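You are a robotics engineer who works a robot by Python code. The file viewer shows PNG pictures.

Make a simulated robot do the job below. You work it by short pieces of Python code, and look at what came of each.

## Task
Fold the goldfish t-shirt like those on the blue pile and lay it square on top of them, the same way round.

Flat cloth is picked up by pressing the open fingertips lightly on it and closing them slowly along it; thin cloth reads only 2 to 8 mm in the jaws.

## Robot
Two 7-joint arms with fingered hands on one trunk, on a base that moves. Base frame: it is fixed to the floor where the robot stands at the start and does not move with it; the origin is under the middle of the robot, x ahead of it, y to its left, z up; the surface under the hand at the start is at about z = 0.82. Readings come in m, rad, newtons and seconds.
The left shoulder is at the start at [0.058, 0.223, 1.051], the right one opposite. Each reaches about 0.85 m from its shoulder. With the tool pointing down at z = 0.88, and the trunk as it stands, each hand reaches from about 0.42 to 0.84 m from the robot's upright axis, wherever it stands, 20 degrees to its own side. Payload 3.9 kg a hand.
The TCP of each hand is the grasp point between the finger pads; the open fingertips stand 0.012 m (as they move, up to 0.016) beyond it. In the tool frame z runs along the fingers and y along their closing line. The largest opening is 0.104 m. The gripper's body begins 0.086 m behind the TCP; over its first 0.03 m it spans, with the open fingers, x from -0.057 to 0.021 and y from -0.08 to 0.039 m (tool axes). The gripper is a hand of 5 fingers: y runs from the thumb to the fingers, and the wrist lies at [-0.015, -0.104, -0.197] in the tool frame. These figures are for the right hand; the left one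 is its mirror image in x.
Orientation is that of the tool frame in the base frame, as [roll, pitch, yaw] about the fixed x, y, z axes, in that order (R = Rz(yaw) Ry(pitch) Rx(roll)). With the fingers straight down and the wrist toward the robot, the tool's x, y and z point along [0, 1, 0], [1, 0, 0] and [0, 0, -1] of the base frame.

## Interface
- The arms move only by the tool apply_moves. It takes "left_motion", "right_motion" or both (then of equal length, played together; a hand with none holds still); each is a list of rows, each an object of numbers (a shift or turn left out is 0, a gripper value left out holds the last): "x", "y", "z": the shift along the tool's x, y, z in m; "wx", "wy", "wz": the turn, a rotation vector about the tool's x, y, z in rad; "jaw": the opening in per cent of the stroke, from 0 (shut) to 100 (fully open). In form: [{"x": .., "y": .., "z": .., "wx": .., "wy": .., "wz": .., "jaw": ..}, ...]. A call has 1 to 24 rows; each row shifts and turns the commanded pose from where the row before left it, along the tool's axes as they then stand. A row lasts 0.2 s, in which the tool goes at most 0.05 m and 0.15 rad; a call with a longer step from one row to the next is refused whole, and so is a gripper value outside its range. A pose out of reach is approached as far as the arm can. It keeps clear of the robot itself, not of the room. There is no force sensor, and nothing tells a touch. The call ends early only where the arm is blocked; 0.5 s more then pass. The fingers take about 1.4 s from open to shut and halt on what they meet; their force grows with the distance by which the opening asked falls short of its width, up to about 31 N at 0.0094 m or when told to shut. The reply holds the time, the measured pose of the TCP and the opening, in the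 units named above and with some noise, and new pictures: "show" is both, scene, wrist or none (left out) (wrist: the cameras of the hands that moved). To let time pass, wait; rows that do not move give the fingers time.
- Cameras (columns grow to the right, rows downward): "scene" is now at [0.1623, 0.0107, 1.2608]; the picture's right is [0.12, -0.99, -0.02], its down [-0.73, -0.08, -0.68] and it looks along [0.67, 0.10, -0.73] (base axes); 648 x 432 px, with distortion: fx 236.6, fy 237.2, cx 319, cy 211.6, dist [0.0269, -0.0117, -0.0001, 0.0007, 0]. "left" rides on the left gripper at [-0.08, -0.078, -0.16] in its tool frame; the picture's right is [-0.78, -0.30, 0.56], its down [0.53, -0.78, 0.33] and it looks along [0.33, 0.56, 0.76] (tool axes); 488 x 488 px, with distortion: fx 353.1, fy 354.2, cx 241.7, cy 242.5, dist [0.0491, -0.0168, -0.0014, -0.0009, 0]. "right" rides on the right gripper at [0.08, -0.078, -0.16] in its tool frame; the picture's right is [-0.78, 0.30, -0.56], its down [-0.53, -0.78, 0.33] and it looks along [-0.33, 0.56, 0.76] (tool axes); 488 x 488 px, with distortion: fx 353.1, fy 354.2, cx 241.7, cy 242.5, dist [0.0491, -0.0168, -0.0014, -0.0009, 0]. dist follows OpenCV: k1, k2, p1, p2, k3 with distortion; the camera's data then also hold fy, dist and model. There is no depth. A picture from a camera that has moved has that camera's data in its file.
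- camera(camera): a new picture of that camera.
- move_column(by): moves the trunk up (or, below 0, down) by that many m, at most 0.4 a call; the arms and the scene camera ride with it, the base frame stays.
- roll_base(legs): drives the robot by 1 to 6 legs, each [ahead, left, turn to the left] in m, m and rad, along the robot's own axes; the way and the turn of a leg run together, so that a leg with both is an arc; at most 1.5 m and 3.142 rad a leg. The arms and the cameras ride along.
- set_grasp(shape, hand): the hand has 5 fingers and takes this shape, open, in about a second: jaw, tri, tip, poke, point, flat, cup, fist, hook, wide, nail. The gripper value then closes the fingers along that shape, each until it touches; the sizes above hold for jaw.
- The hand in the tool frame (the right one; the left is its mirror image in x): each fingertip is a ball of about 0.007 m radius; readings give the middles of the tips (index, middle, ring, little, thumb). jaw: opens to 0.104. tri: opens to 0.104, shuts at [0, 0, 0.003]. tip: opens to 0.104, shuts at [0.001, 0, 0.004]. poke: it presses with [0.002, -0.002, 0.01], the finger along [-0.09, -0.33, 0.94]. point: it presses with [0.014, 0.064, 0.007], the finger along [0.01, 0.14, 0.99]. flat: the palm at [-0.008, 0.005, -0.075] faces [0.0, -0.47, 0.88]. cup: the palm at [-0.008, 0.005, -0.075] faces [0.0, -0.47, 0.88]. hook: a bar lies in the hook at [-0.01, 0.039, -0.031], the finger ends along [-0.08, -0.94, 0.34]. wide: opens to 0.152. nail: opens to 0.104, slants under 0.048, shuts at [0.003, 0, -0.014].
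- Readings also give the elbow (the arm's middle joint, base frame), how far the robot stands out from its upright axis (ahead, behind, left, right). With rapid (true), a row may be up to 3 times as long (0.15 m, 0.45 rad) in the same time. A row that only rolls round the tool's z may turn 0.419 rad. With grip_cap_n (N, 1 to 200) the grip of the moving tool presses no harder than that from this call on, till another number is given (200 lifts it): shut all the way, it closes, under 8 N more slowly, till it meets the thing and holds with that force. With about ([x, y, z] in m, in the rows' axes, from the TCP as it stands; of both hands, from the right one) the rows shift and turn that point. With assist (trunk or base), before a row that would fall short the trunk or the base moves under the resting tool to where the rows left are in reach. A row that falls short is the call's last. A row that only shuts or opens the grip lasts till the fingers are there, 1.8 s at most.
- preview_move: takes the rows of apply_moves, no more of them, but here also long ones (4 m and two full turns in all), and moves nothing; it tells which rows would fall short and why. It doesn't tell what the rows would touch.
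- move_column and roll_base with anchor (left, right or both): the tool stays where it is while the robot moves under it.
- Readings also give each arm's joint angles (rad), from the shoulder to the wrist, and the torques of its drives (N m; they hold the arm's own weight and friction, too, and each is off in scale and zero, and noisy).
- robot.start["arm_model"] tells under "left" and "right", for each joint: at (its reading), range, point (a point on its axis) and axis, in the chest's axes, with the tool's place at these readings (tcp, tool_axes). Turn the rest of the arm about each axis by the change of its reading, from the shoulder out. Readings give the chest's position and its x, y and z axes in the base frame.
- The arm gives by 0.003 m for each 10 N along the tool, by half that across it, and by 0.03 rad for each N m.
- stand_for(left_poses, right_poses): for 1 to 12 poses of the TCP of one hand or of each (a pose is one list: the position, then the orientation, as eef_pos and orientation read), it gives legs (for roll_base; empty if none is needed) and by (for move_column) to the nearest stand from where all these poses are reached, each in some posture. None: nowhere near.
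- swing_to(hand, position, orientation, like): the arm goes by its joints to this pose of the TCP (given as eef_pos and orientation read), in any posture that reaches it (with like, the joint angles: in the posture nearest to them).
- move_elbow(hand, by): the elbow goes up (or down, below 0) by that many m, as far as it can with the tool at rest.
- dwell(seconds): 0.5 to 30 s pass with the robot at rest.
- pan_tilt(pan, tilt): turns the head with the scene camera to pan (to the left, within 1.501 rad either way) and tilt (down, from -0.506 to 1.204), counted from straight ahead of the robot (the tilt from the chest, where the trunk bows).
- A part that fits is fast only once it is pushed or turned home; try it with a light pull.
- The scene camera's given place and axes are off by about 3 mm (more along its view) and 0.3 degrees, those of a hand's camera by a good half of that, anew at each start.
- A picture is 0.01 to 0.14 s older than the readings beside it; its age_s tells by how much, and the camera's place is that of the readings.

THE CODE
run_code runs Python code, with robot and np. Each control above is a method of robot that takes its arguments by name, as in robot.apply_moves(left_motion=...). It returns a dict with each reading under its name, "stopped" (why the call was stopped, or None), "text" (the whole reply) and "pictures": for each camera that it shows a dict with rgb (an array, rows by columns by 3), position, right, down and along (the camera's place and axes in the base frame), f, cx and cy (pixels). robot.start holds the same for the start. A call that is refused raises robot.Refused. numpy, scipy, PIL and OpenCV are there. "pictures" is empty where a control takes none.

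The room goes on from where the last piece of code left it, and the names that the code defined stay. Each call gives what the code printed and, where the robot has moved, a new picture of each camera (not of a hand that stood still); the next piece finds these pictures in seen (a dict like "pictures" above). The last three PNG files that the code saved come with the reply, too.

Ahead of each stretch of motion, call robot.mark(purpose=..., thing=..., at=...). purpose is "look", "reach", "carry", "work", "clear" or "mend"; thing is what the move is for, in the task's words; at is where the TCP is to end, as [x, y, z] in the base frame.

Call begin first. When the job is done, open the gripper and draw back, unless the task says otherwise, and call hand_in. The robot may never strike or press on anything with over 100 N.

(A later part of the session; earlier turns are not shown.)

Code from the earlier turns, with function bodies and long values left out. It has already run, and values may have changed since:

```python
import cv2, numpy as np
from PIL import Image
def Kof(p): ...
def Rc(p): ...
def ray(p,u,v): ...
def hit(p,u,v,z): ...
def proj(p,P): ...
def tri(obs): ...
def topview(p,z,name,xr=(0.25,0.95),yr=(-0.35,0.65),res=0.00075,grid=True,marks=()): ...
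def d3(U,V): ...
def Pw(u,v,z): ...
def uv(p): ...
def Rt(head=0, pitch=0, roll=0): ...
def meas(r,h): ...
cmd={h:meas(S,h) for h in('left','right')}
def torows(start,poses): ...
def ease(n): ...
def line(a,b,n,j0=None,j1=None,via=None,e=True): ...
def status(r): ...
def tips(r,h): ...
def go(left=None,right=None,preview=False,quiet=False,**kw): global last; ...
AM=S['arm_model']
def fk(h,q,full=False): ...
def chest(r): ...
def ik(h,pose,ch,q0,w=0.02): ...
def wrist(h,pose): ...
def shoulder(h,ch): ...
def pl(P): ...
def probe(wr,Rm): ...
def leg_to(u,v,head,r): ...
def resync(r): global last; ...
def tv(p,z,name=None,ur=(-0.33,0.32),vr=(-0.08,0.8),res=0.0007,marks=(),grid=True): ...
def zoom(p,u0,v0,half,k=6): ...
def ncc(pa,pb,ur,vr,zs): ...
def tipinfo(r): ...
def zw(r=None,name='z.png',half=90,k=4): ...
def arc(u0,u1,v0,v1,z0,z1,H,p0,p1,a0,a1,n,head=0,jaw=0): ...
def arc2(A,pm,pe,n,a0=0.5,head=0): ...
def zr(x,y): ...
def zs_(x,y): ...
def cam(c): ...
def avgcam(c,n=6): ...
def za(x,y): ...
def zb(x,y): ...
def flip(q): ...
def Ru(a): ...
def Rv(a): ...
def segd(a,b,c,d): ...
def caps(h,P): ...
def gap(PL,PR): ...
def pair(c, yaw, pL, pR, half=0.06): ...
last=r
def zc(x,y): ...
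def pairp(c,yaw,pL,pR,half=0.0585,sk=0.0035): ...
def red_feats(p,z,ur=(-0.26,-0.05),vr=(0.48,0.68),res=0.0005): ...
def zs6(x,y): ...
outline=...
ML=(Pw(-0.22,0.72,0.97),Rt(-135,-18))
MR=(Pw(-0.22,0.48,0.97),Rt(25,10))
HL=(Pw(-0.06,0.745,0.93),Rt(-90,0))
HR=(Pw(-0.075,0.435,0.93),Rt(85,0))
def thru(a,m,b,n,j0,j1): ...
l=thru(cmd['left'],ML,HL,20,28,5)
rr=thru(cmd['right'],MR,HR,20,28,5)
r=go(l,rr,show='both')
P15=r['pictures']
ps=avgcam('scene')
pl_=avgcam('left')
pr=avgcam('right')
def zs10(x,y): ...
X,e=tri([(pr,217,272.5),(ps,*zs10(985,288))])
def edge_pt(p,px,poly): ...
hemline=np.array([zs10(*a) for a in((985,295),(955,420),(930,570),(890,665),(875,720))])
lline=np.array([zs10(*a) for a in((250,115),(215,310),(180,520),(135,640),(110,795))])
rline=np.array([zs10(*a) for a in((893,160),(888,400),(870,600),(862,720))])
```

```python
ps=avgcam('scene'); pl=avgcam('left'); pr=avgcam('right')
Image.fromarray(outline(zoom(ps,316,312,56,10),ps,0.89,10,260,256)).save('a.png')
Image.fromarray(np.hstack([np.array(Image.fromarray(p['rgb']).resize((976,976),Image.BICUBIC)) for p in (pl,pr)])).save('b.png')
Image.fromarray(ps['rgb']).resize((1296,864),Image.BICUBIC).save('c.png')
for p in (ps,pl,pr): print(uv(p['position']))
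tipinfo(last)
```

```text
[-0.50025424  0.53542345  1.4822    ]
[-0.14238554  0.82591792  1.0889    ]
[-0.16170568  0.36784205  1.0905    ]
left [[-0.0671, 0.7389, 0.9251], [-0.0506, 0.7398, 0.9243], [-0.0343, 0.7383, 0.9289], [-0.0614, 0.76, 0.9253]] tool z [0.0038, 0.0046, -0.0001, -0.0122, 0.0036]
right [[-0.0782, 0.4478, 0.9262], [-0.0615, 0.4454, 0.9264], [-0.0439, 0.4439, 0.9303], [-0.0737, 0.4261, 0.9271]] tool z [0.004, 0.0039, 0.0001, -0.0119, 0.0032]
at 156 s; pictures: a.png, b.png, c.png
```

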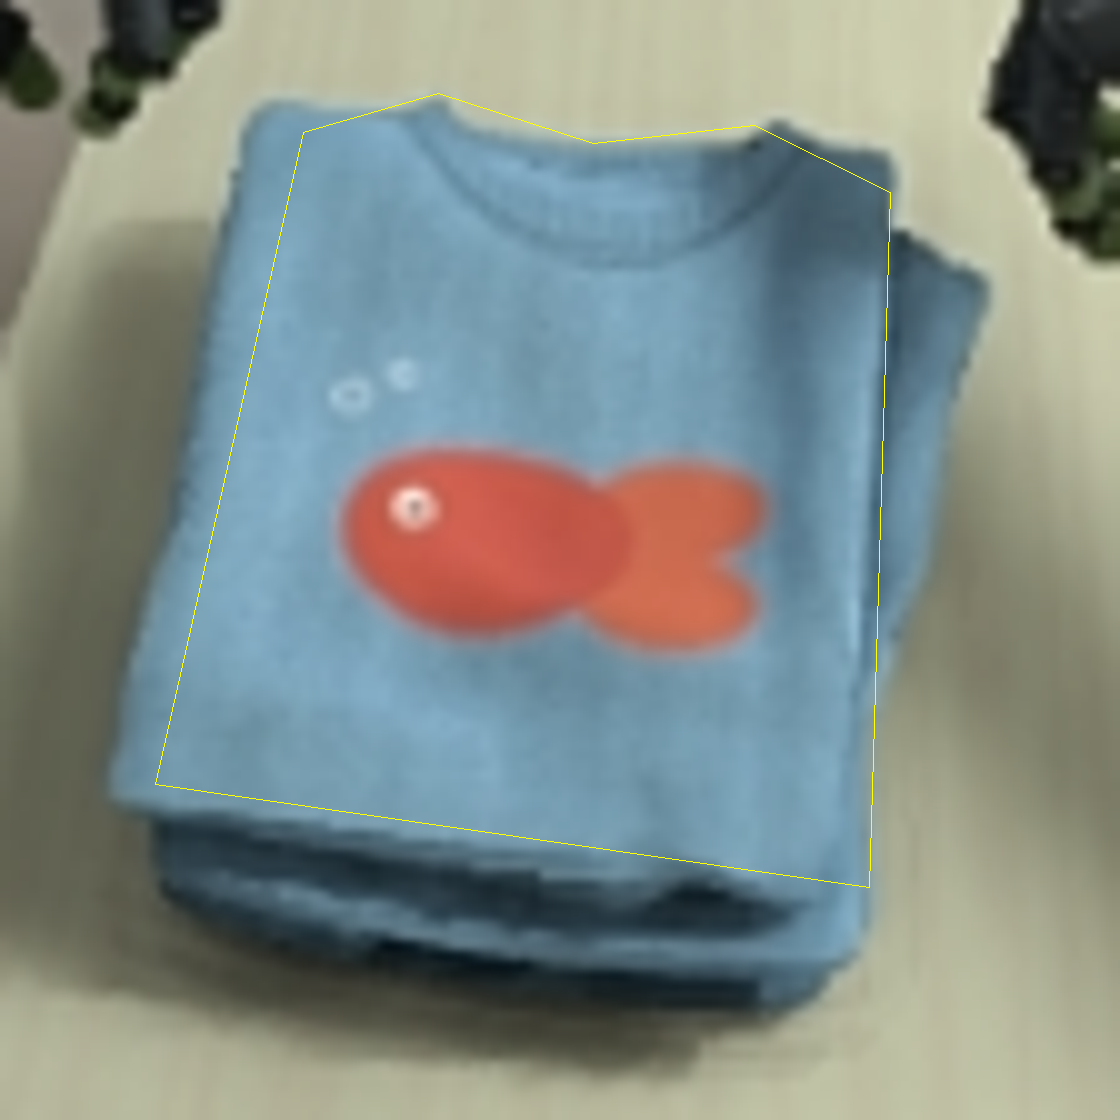

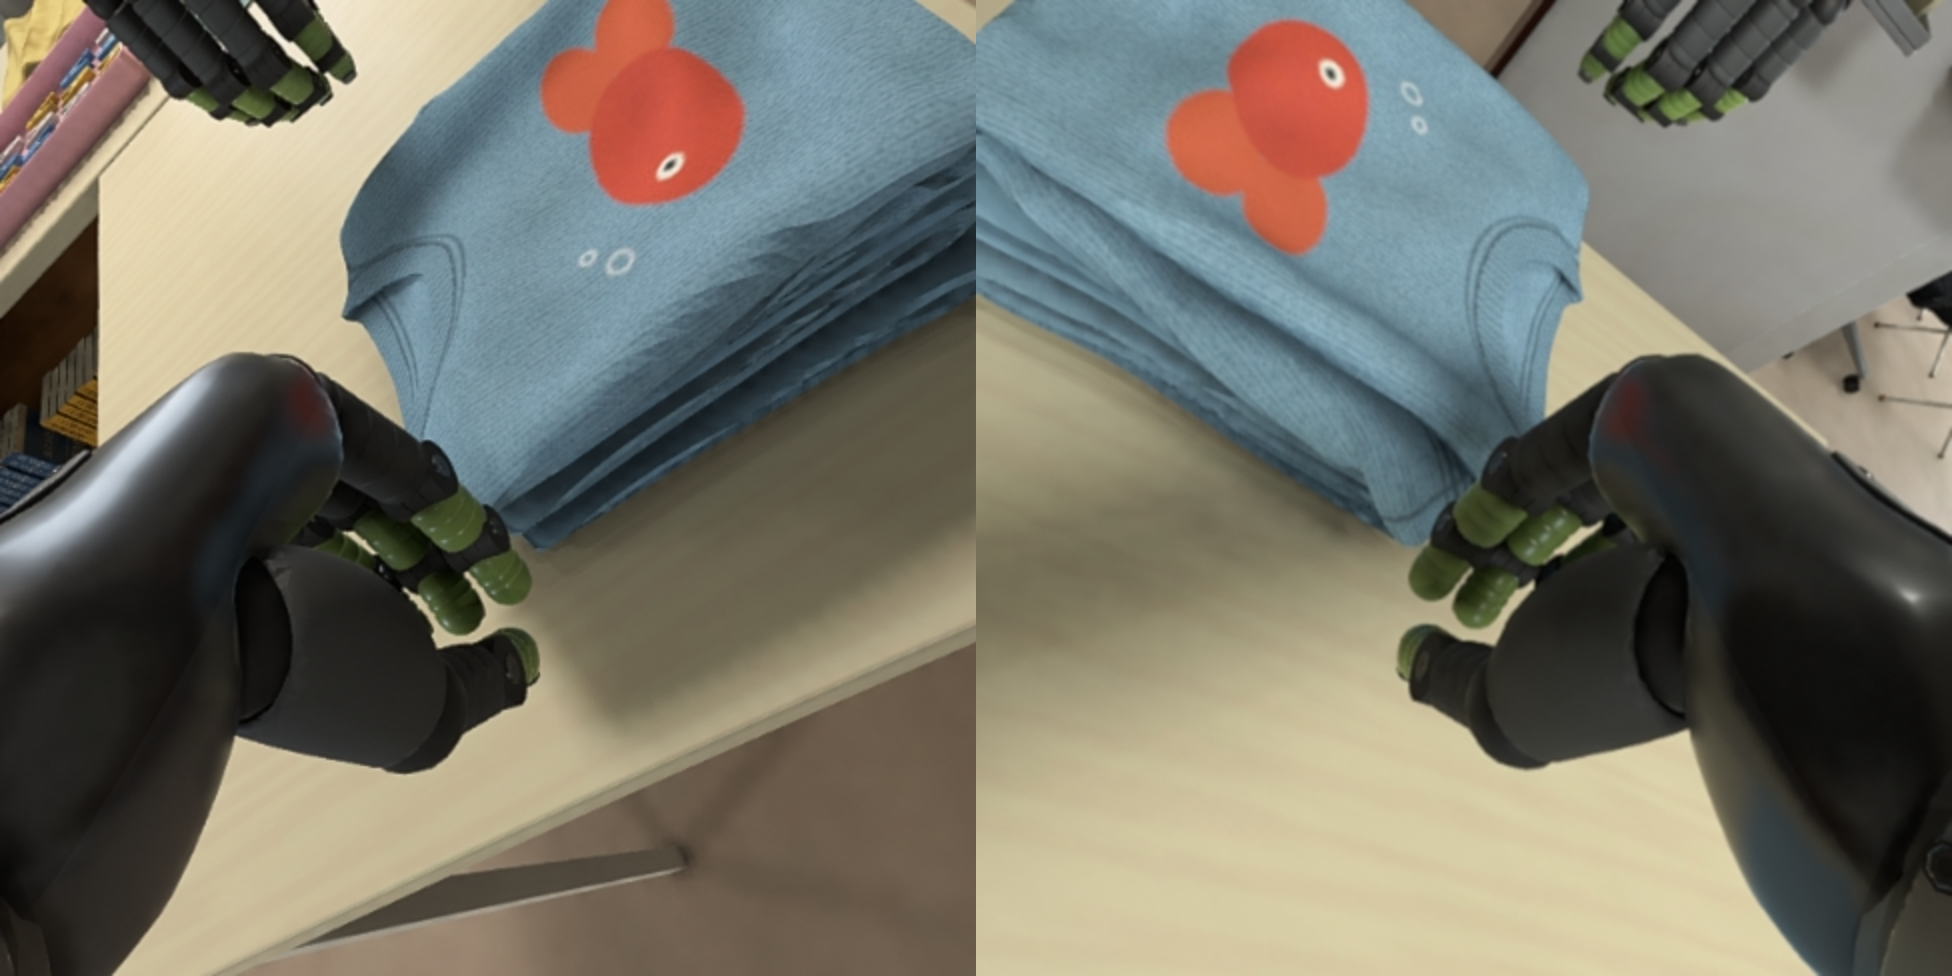

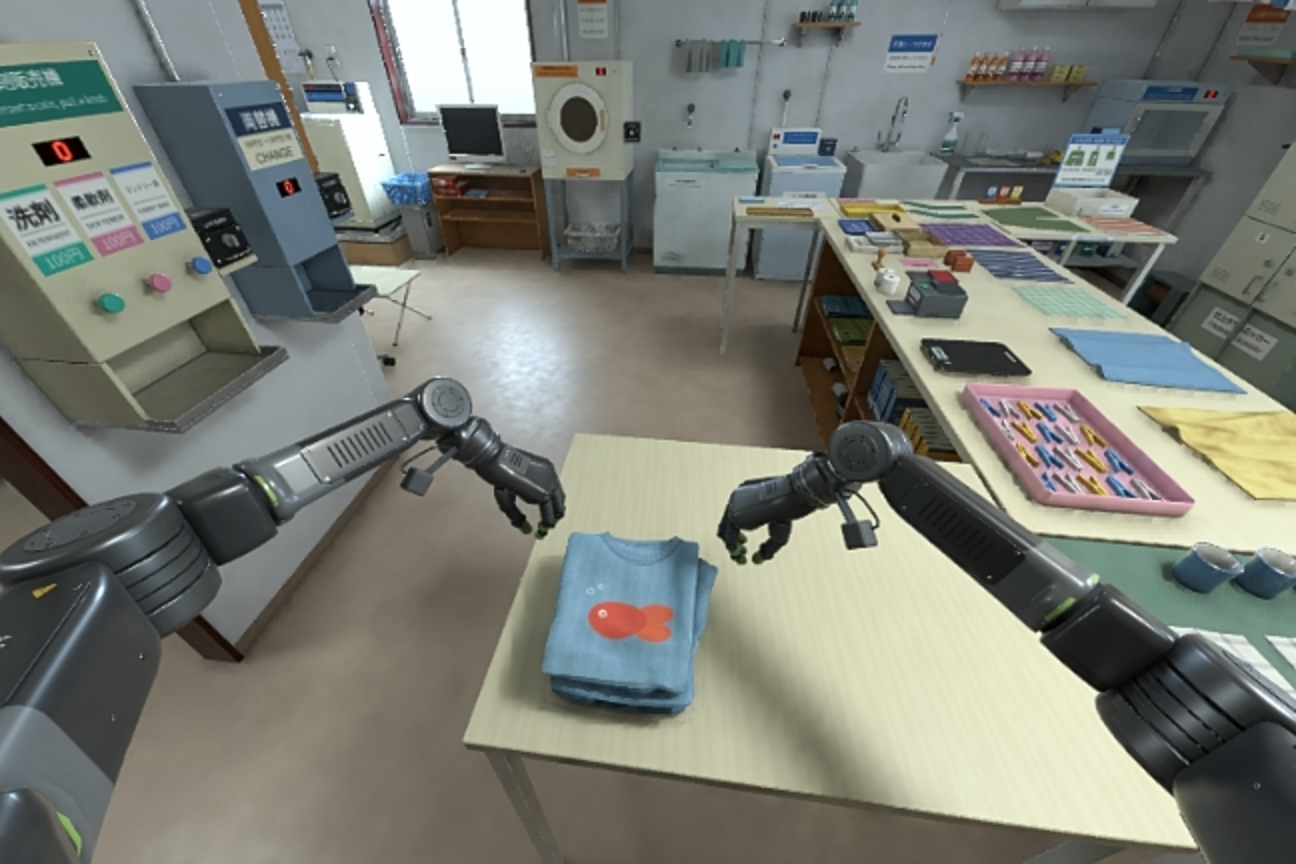

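```python
aL=(Pw(-0.080,0.735,0.893),Rt(-85,30)); bL=(Pw(-0.080,0.703,0.890),Rt(-88,30))
aR=(Pw(-0.103,0.440,0.887),Rt(85,30)); bR=(Pw(-0.103,0.487,0.887),Rt(88,30))
def seq(c,a,b,n1=6,n2=7):
    p1=line(c,a,n1); p2=line(a,b,n2)
    return p1+p2
Ls=seq(cmd['left'],aL,bL); Rs=seq(cmd['right'],aR,bR)
for nm,S,c in(('L',Ls,cmd['left']),('R',Rs,cmd['right'])):
    rows=torows(c,S); print(nm,max(np.linalg.norm([r['wx'],r['wy'],r['wz']]) for r in rows),max(np.linalg.norm([r['x'],r['y'],r['z']]) for r in rows))
r=go(Ls,Rs,preview=True)
for h,b in(('left',bL),('right',bR)):
    print(h,[np.round(uv(b[0]+b[1]@np.array(t)),4).tolist() for t in last[h+'_fingertips']])
    print(last[h+'_joint angles'], [j['range'] for j in robot.start['arm_model'][h]['joints']] if 'joints' in robot.start['arm_model'][h] else robot.start['arm_model'][h].keys())
```

```text
L 0.11055343470041294 0.0090066526338406
R 0.10908307824964558 0.010740790628875235
every row is in reach
left fingertips at the last pose, as now bent (base frame): [[0.445, 0.446, 0.89], [0.461, 0.45, 0.89], [0.477, 0.453, 0.894], [0.492, 0.461, 0.905], [0.447, 0.465, 0.881]]
right fingertips at the last pose, as now bent (base frame): [[0.453, 0.251, 0.888], [0.47, 0.253, 0.888], [0.487, 0.253, 0.892], [0.502, 0.251, 0.904], [0.461, 0.233, 0.879]]
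left [[-0.0854, 0.6923, 0.8917], [-0.069, 0.6933, 0.8905], [-0.0527, 0.6948, 0.8954], [-0.037, 0.7, 0.9067], [-0.0804, 0.7109, 0.8813]]
[1.204, 0.742, -1.34, 1.169, 1.958, -1.223, -1.309] dict_keys(['at', 'range', 'point', 'axis', 'slides', 'tcp', 'tool_axes'])
right [[-0.1088, 0.4984, 0.8888], [-0.092, 0.497, 0.8885], [-0.0744, 0.4945, 0.8918], [-0.0604, 0.4902, 0.9035], [-0.1031, 0.4794, 0.8789]]
[0.993, 0.51, -1.007, 1.361, 1.496, -1.243, -0.86] dict_keys(['at', 'range', 'point', 'axis', 'slides', 'tcp', 'tool_axes'])
at 156 s; pictures: scene
```

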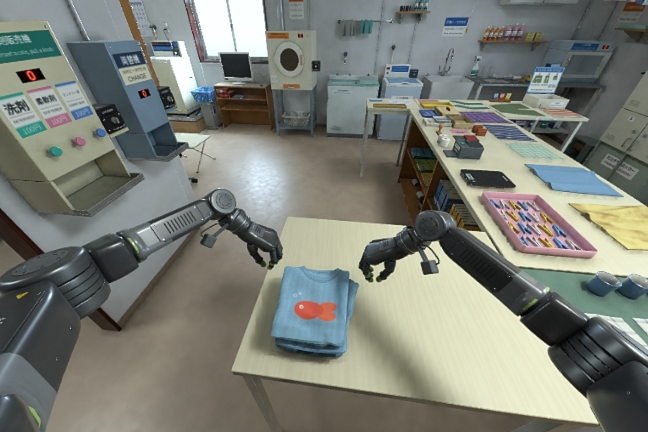

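```python
ch=chest(last)
for h,S in(('left',Ls),('right',Rs)):
    q=np.array(last[h+'_joint angles'])
    for s in S[::3]+[S[-1]]:
        q,e1,e2,el=ik(h,s[:2],ch,q)
        wr=s[0]+s[1]@np.array([0.015 if h=='left' else -0.015,-0.104,-0.197])
        print(h,np.round(q,2),round(e1,4),round(e2,3),'elbow',np.round(uv(el),3),'wrist',np.round(uv(wr),3))
    print(AM[h]['range'])
for px in((120,330),(194,200),(160,265)): print('wall foot',np.round(uv(hit(ps,*px,0)),2))
for z in(0.7,0.8,0.9,1.0,1.1): print(z,'tray corners',np.round(uv(hit(ps,143,178,z)),2),np.round(uv(hit(ps,85,215,z)),2))
```

```text
left [ 1.17  0.74 -1.31  1.15  2.   -1.21 -1.35] 0.0 0.0 elbow [-0.333  0.955  1.162] wrist [-0.049  0.86   1.116]
left [ 0.97  0.76 -1.14  1.07  2.26 -1.19 -1.6 ] 0.0 0.0 elbow [-0.36   0.961  1.121] wrist [-0.07   0.907  1.05 ]
left [ 0.87  0.74 -1.06  0.99  2.38 -1.23 -1.73] 0.0 0.0 elbow [-0.368  0.955  1.1  ] wrist [-0.081  0.921  1.011]
left [ 0.88  0.71 -1.07  0.99  2.37 -1.23 -1.73] 0.0 0.0 elbow [-0.363  0.947  1.098] wrist [-0.076  0.905  1.01 ]
left [ 0.89  0.68 -1.08  0.98  2.36 -1.23 -1.72] 0.0 0.0 elbow [-0.358  0.941  1.096] wrist [-0.072  0.892  1.009]
left [ 0.89  0.68 -1.08  0.98  2.36 -1.23 -1.72] 0.0 0.0 elbow [-0.358  0.941  1.096] wrist [-0.072  0.892  1.009]
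[[-1.15192, 2.96706], [-0.40143, 2.56563], [-2.56563, 2.56563], [0.03491, 2.51327], [-2.86234, 2.86234], [-2.00713, 2.00713], [-3.00197, 3.00197]]
right [ 0.95  0.53 -0.97  1.36  1.54 -1.21 -0.91] 0.0 0.0 elbow [-0.325  0.151  1.096] wrist [-0.073  0.319  1.115]
right [ 0.72  0.56 -0.79  1.34  1.77 -1.11 -1.22] 0.0 0.0 elbow [-0.369  0.141  1.051] wrist [-0.095  0.27   1.045]
right [ 0.62  0.52 -0.7   1.28  1.9  -1.11 -1.4 ] 0.0 0.0 elbow [-0.387  0.149  1.03 ] wrist [-0.104  0.255  1.006]
right [ 0.65  0.48 -0.73  1.26  1.87 -1.11 -1.39] 0.0 0.0 elbow [-0.378  0.162  1.028] wrist [-0.099  0.279  1.006]
right [ 0.66  0.44 -0.75  1.24  1.86 -1.1  -1.38] 0.0 0.0 elbow [-0.371  0.174  1.028] wrist [-0.095  0.298  1.006]
right [ 0.66  0.44 -0.75  1.24  1.86 -1.1  -1.38] 0.0 0.0 elbow [-0.371  0.174  1.028] wrist [-0.095  0.298  1.006]
[[-1.15192, 2.96706], [-0.40143, 2.56563], [-2.56563, 2.56563], [0.03491, 2.51327], [-2.86234, 2.86234], [-2.00713, 2.00713], [-3.00197, 3.00197]]
wall foot [ 0.06  1.85 -0.  ]
wall foot [1.43 2.15 0.  ]
wall foot [0.56 1.93 0.  ]
0.7 tray corners [0.71 1.85 0.7 ] [0.32 1.87 0.7 ]
0.8 tray corners [0.56 1.68 0.8 ] [0.22 1.7  0.8 ]
0.9 tray corners [0.4  1.51 0.9 ] [0.11 1.53 0.9 ]
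1.0 tray corners [0.25 1.34 1.  ] [0.01 1.36 1.  ]
1.1 tray corners [0.09 1.18 1.1 ] [-0.1   1.19  1.1 ]
at 156 s; pictures: none, as the robot has not moved
```

```python
robot.mark(purpose='work',thing='goldfish t-shirt: square its edges on the blue pile',at=bR[0].tolist())
r=go(Ls,Rs,show='both'); tipinfo(r)
ps2=avgcam('scene'); pl2=avgcam('left'); pr2=avgcam('right')
Image.fromarray(outline(zoom(ps2,316,312,56,10),ps2,0.89,10,260,256)).save('a.png')
Image.fromarray(np.hstack([np.array(Image.fromarray(p['rgb']).resize((976,976),Image.BICUBIC)) for p in (pl2,pr2)])).save('b.png')
print(r['left_elbow'],r['right_elbow'])
```

```text
left uvz [-0.0811  0.7052  0.8885] err mm [-1.1  2.2 -1.5] rot [-0.2  0.2  0.3] w 0.0063 q [0.89, 0.695, -1.094, 0.991, 2.375, -1.225, -1.726] tq [14.12, 4.16, 4.78, 3.01, 1.18, -0.18, 0.09]
right uvz [-0.1029  0.4889  0.8883] err mm [0.1 1.9 1.3] rot [-0.3 -0.3 -0.1] w 0.0079 q [0.677, 0.454, -0.784, 1.257, 1.874, -1.077, -1.377] tq [9.78, 0.76, 4.18, 5.19, 0.83, 0.34, 0.14]
t 159.5 stopped None
left [[-0.0864, 0.6945, 0.8902], [-0.07, 0.6956, 0.889], [-0.0537, 0.6972, 0.8938], [-0.0815, 0.7131, 0.8798]] tool z [0.0038, 0.0046, -0.0001, -0.0122, 0.0036]
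right [[-0.1087, 0.5003, 0.89], [-0.0911, 0.4977, 0.8896], [-0.0743, 0.4964, 0.8932], [-0.1029, 0.4813, 0.8803]] tool z [0.004, 0.0035, 0.0001, -0.0119, 0.0032]
[0.1374, 0.6519, 1.1005] [0.2422, -0.1167, 1.0321]
at 160 s; pictures: scene, right, left, a.png, b.png
```

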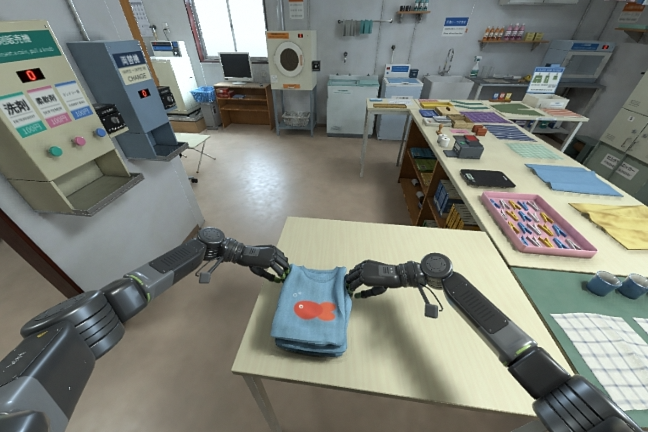

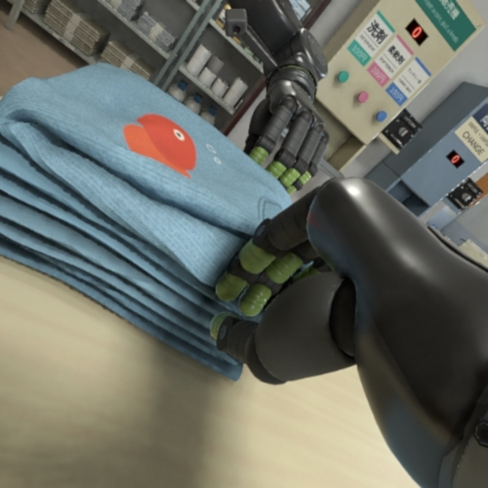

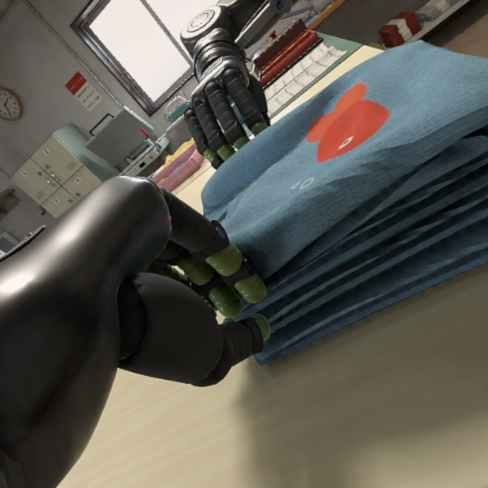

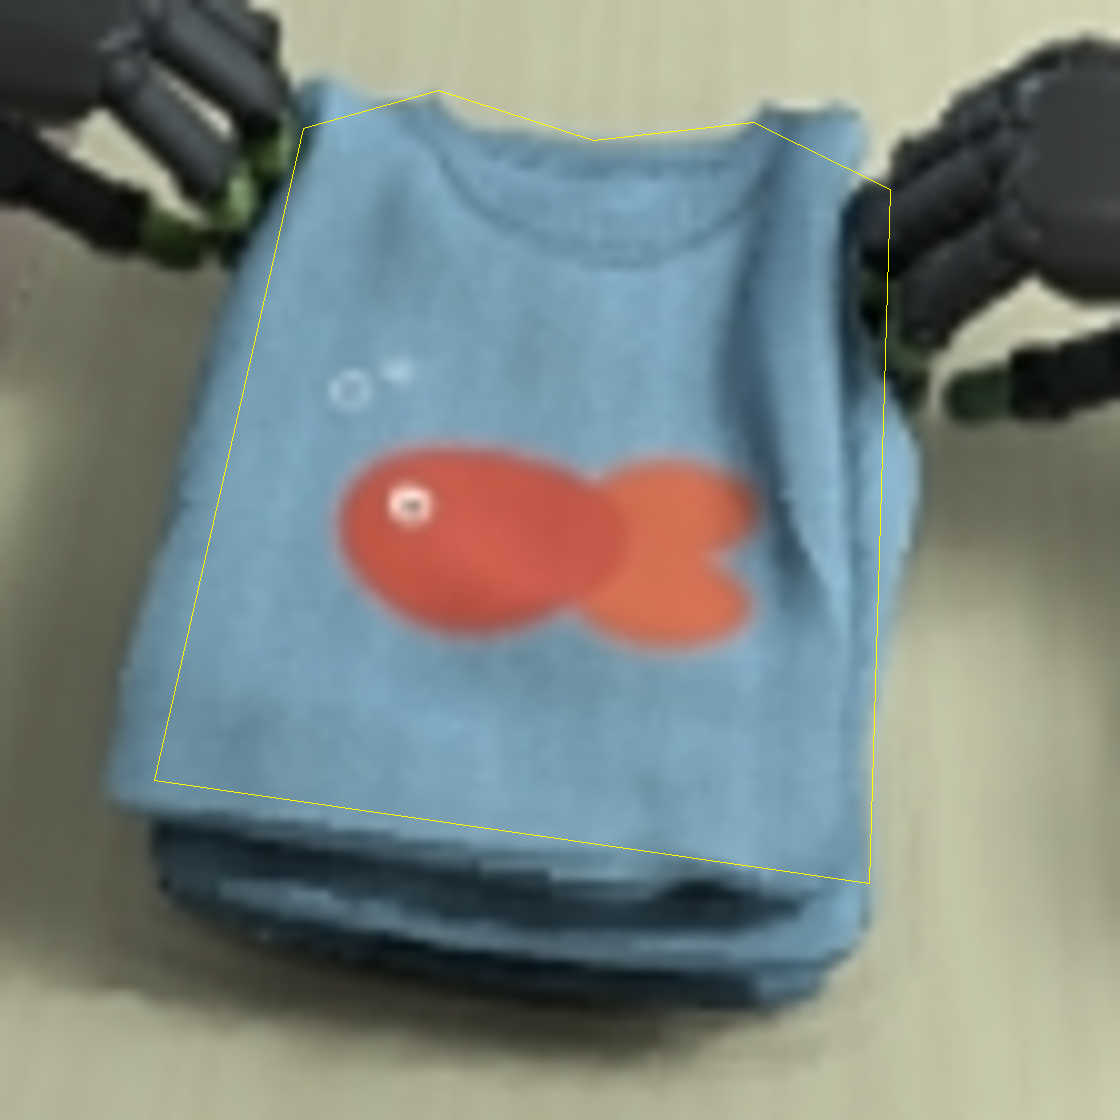

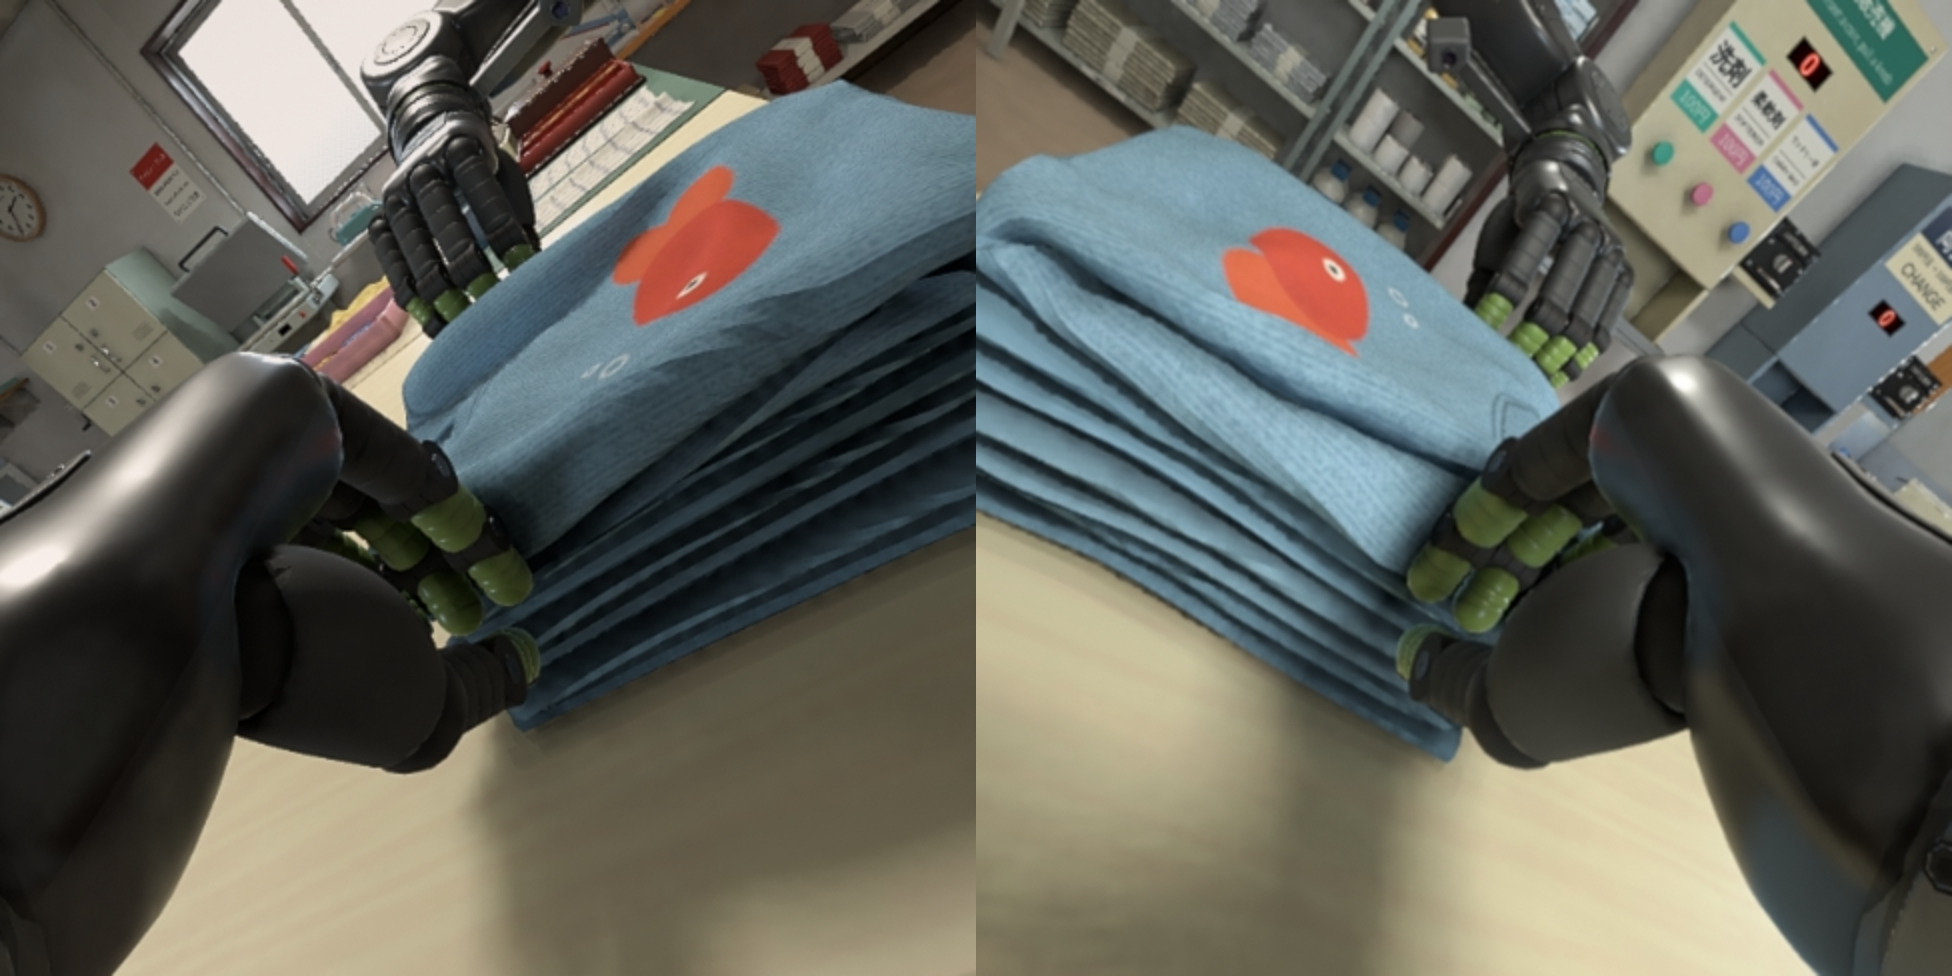

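```python
cL=(Pw(-0.082,0.750,0.905),Rt(-88,25)); cR=(Pw(-0.105,0.430,0.902),Rt(88,25))
robot.mark(purpose='clear',thing='goldfish t-shirt on the blue pile',at=cR[0].tolist())
r=go(line(cmd['left'],cL,6,via=Pw(-0.081,0.735,0.890)),line(cmd['right'],cR,6,via=Pw(-0.104,0.45,0.887)),show='none')
ps2=avgcam('scene'); pl2=avgcam('left'); pr2=avgcam('right')
Image.fromarray(outline(zoom(ps2,316,312,56,10),ps2,0.89,10,260,256)).save('a.png')
Image.fromarray(np.hstack([np.array(Image.fromarray(p['rgb']).resize((976,976),Image.BICUBIC)) for p in (pl2,pr2)])).save('b.png')
```

```text
left uvz [-0.0821  0.7533  0.9039] err mm [-0.1  3.3 -1.1] rot [-0.1 -0.  -0. ] w 0.0063 q [0.949, 0.778, -1.134, 1.014, 2.344, -1.267, -1.696] tq [13.75, 4.18, 5.4, 2.17, 1.11, -0.21, 0.07]
right uvz [-0.1043  0.4326  0.8999] err mm [ 0.7  2.6 -2.1] rot [-0.2 -0.  -0.2] w 0.0085 q [0.695, 0.572, -0.77, 1.325, 1.862, -1.145, -1.319] tq [10.51, 1.54, 4.75, 4.02, 0.88, 0.25, 0.05]
t 161.3 stopped None
at 161 s; pictures: scene, right, left, a.png, b.png
```

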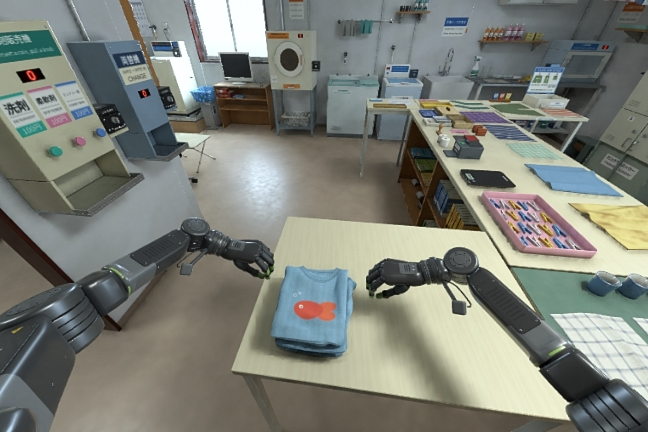

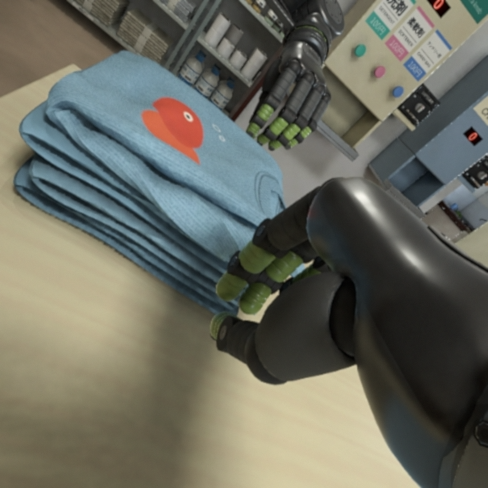

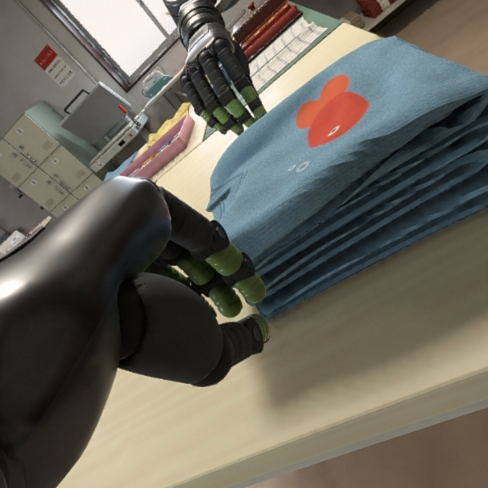

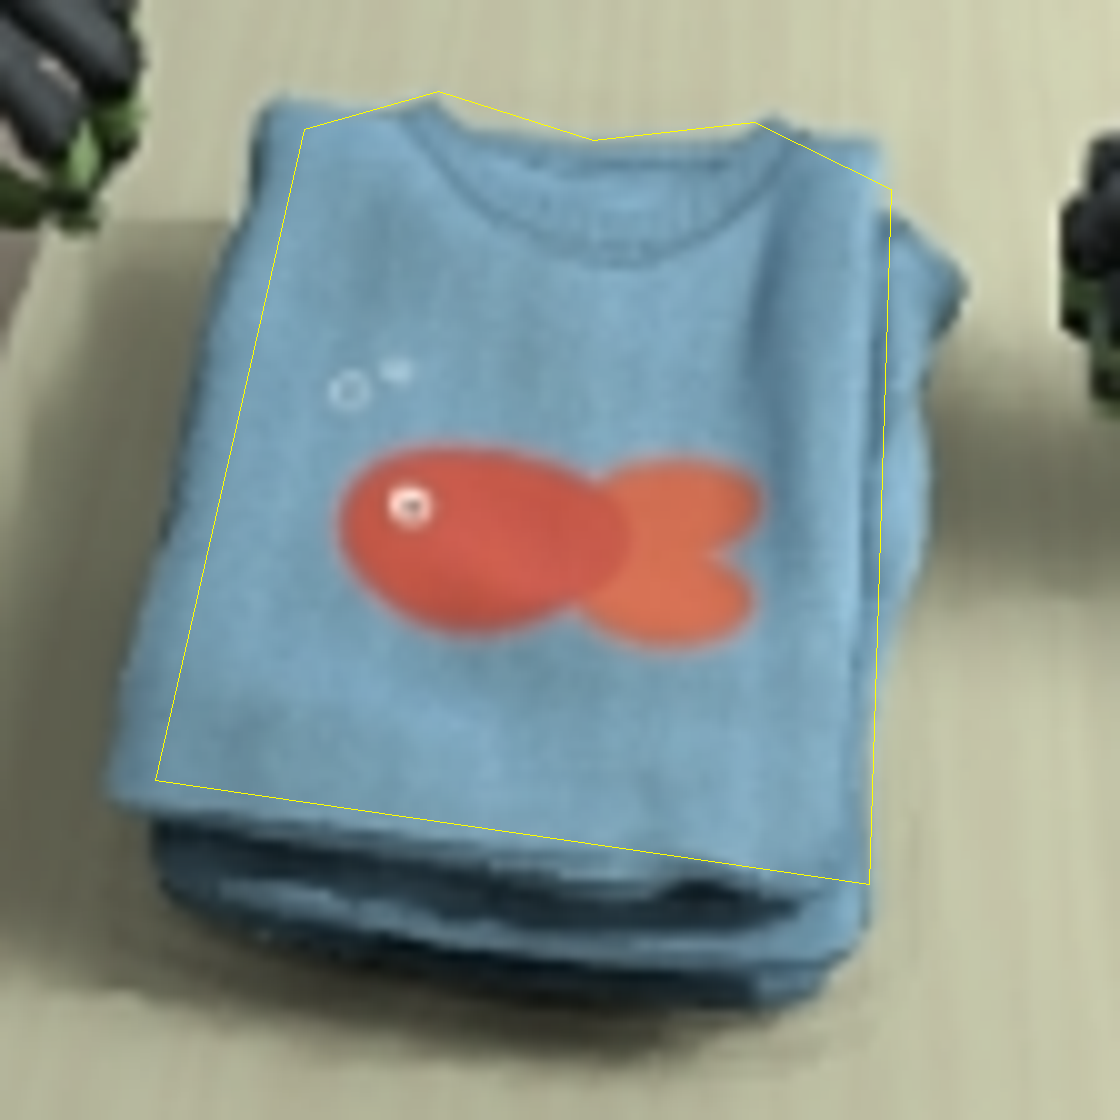

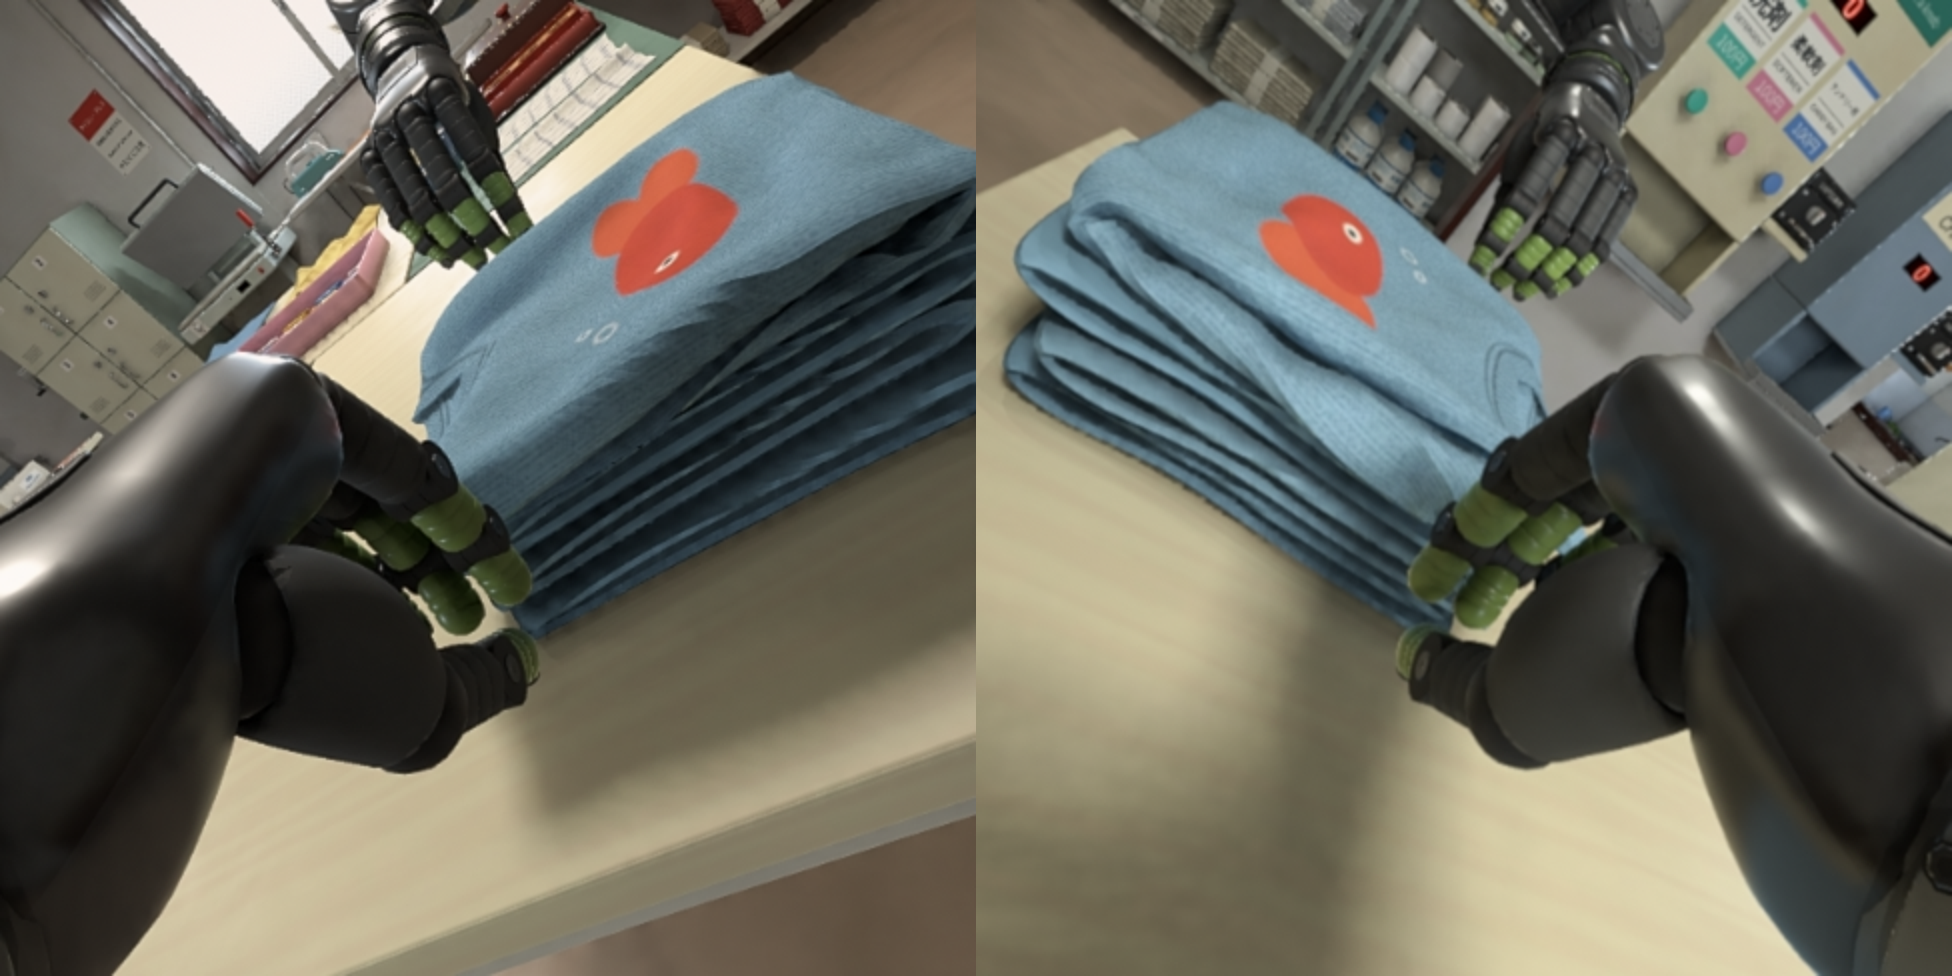

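```python
def zp(x,y): return (260+x/10-0.5,256+y/10-0.5)
for nm,(x,y),z in [('hem corner',(966,290),0.892),('hem edge',(922,390),0.893),('hem edge',(932,490),0.897),('hem edge',(905,620),0.898),('hem edge',(880,720),0.898),('fold R',(862,890),0.90),('shoulder R',(880,142),0.91),('shoulder L',(268,100),0.902),('left',(245,220),0.895),('left',(195,370),0.892),('left',(150,580),0.89),('fold L',(108,790),0.905)]:
    print(nm,np.round(uv(hit(ps2,*zp(x,y),z)),3))
a=tv(ps2,0.895,None,ur=(-0.30,0.03),vr=(0.43,0.76),res=0.0004); b=tv(ps,0.895,None,ur=(-0.30,0.03),vr=(0.43,0.76),res=0.0004)
Image.fromarray(np.hstack([b,a])).save('a.png')
Image.fromarray(zoom(pr2,150,190,150,4)).save('b.png')
Image.fromarray(zoom(pl2,340,170,148,4)).save('c.png')
```

```text
hem corner [-0.074  0.481  0.892]
hem edge [-0.109  0.493  0.893]
hem edge [-0.142  0.49   0.897]
hem edge [-0.179  0.497  0.898]
hem edge [-0.205  0.502  0.898]
fold R [-0.246  0.505  0.9  ]
shoulder R [-0.039  0.508  0.91 ]
shoulder L [-0.04   0.696  0.902]
left [-0.079  0.694  0.895]
left [-0.128  0.696  0.892]
left [-0.188  0.692  0.89 ]
fold L [-0.248  0.684  0.905]
at 161 s; pictures: a.png, b.png, c.png
```

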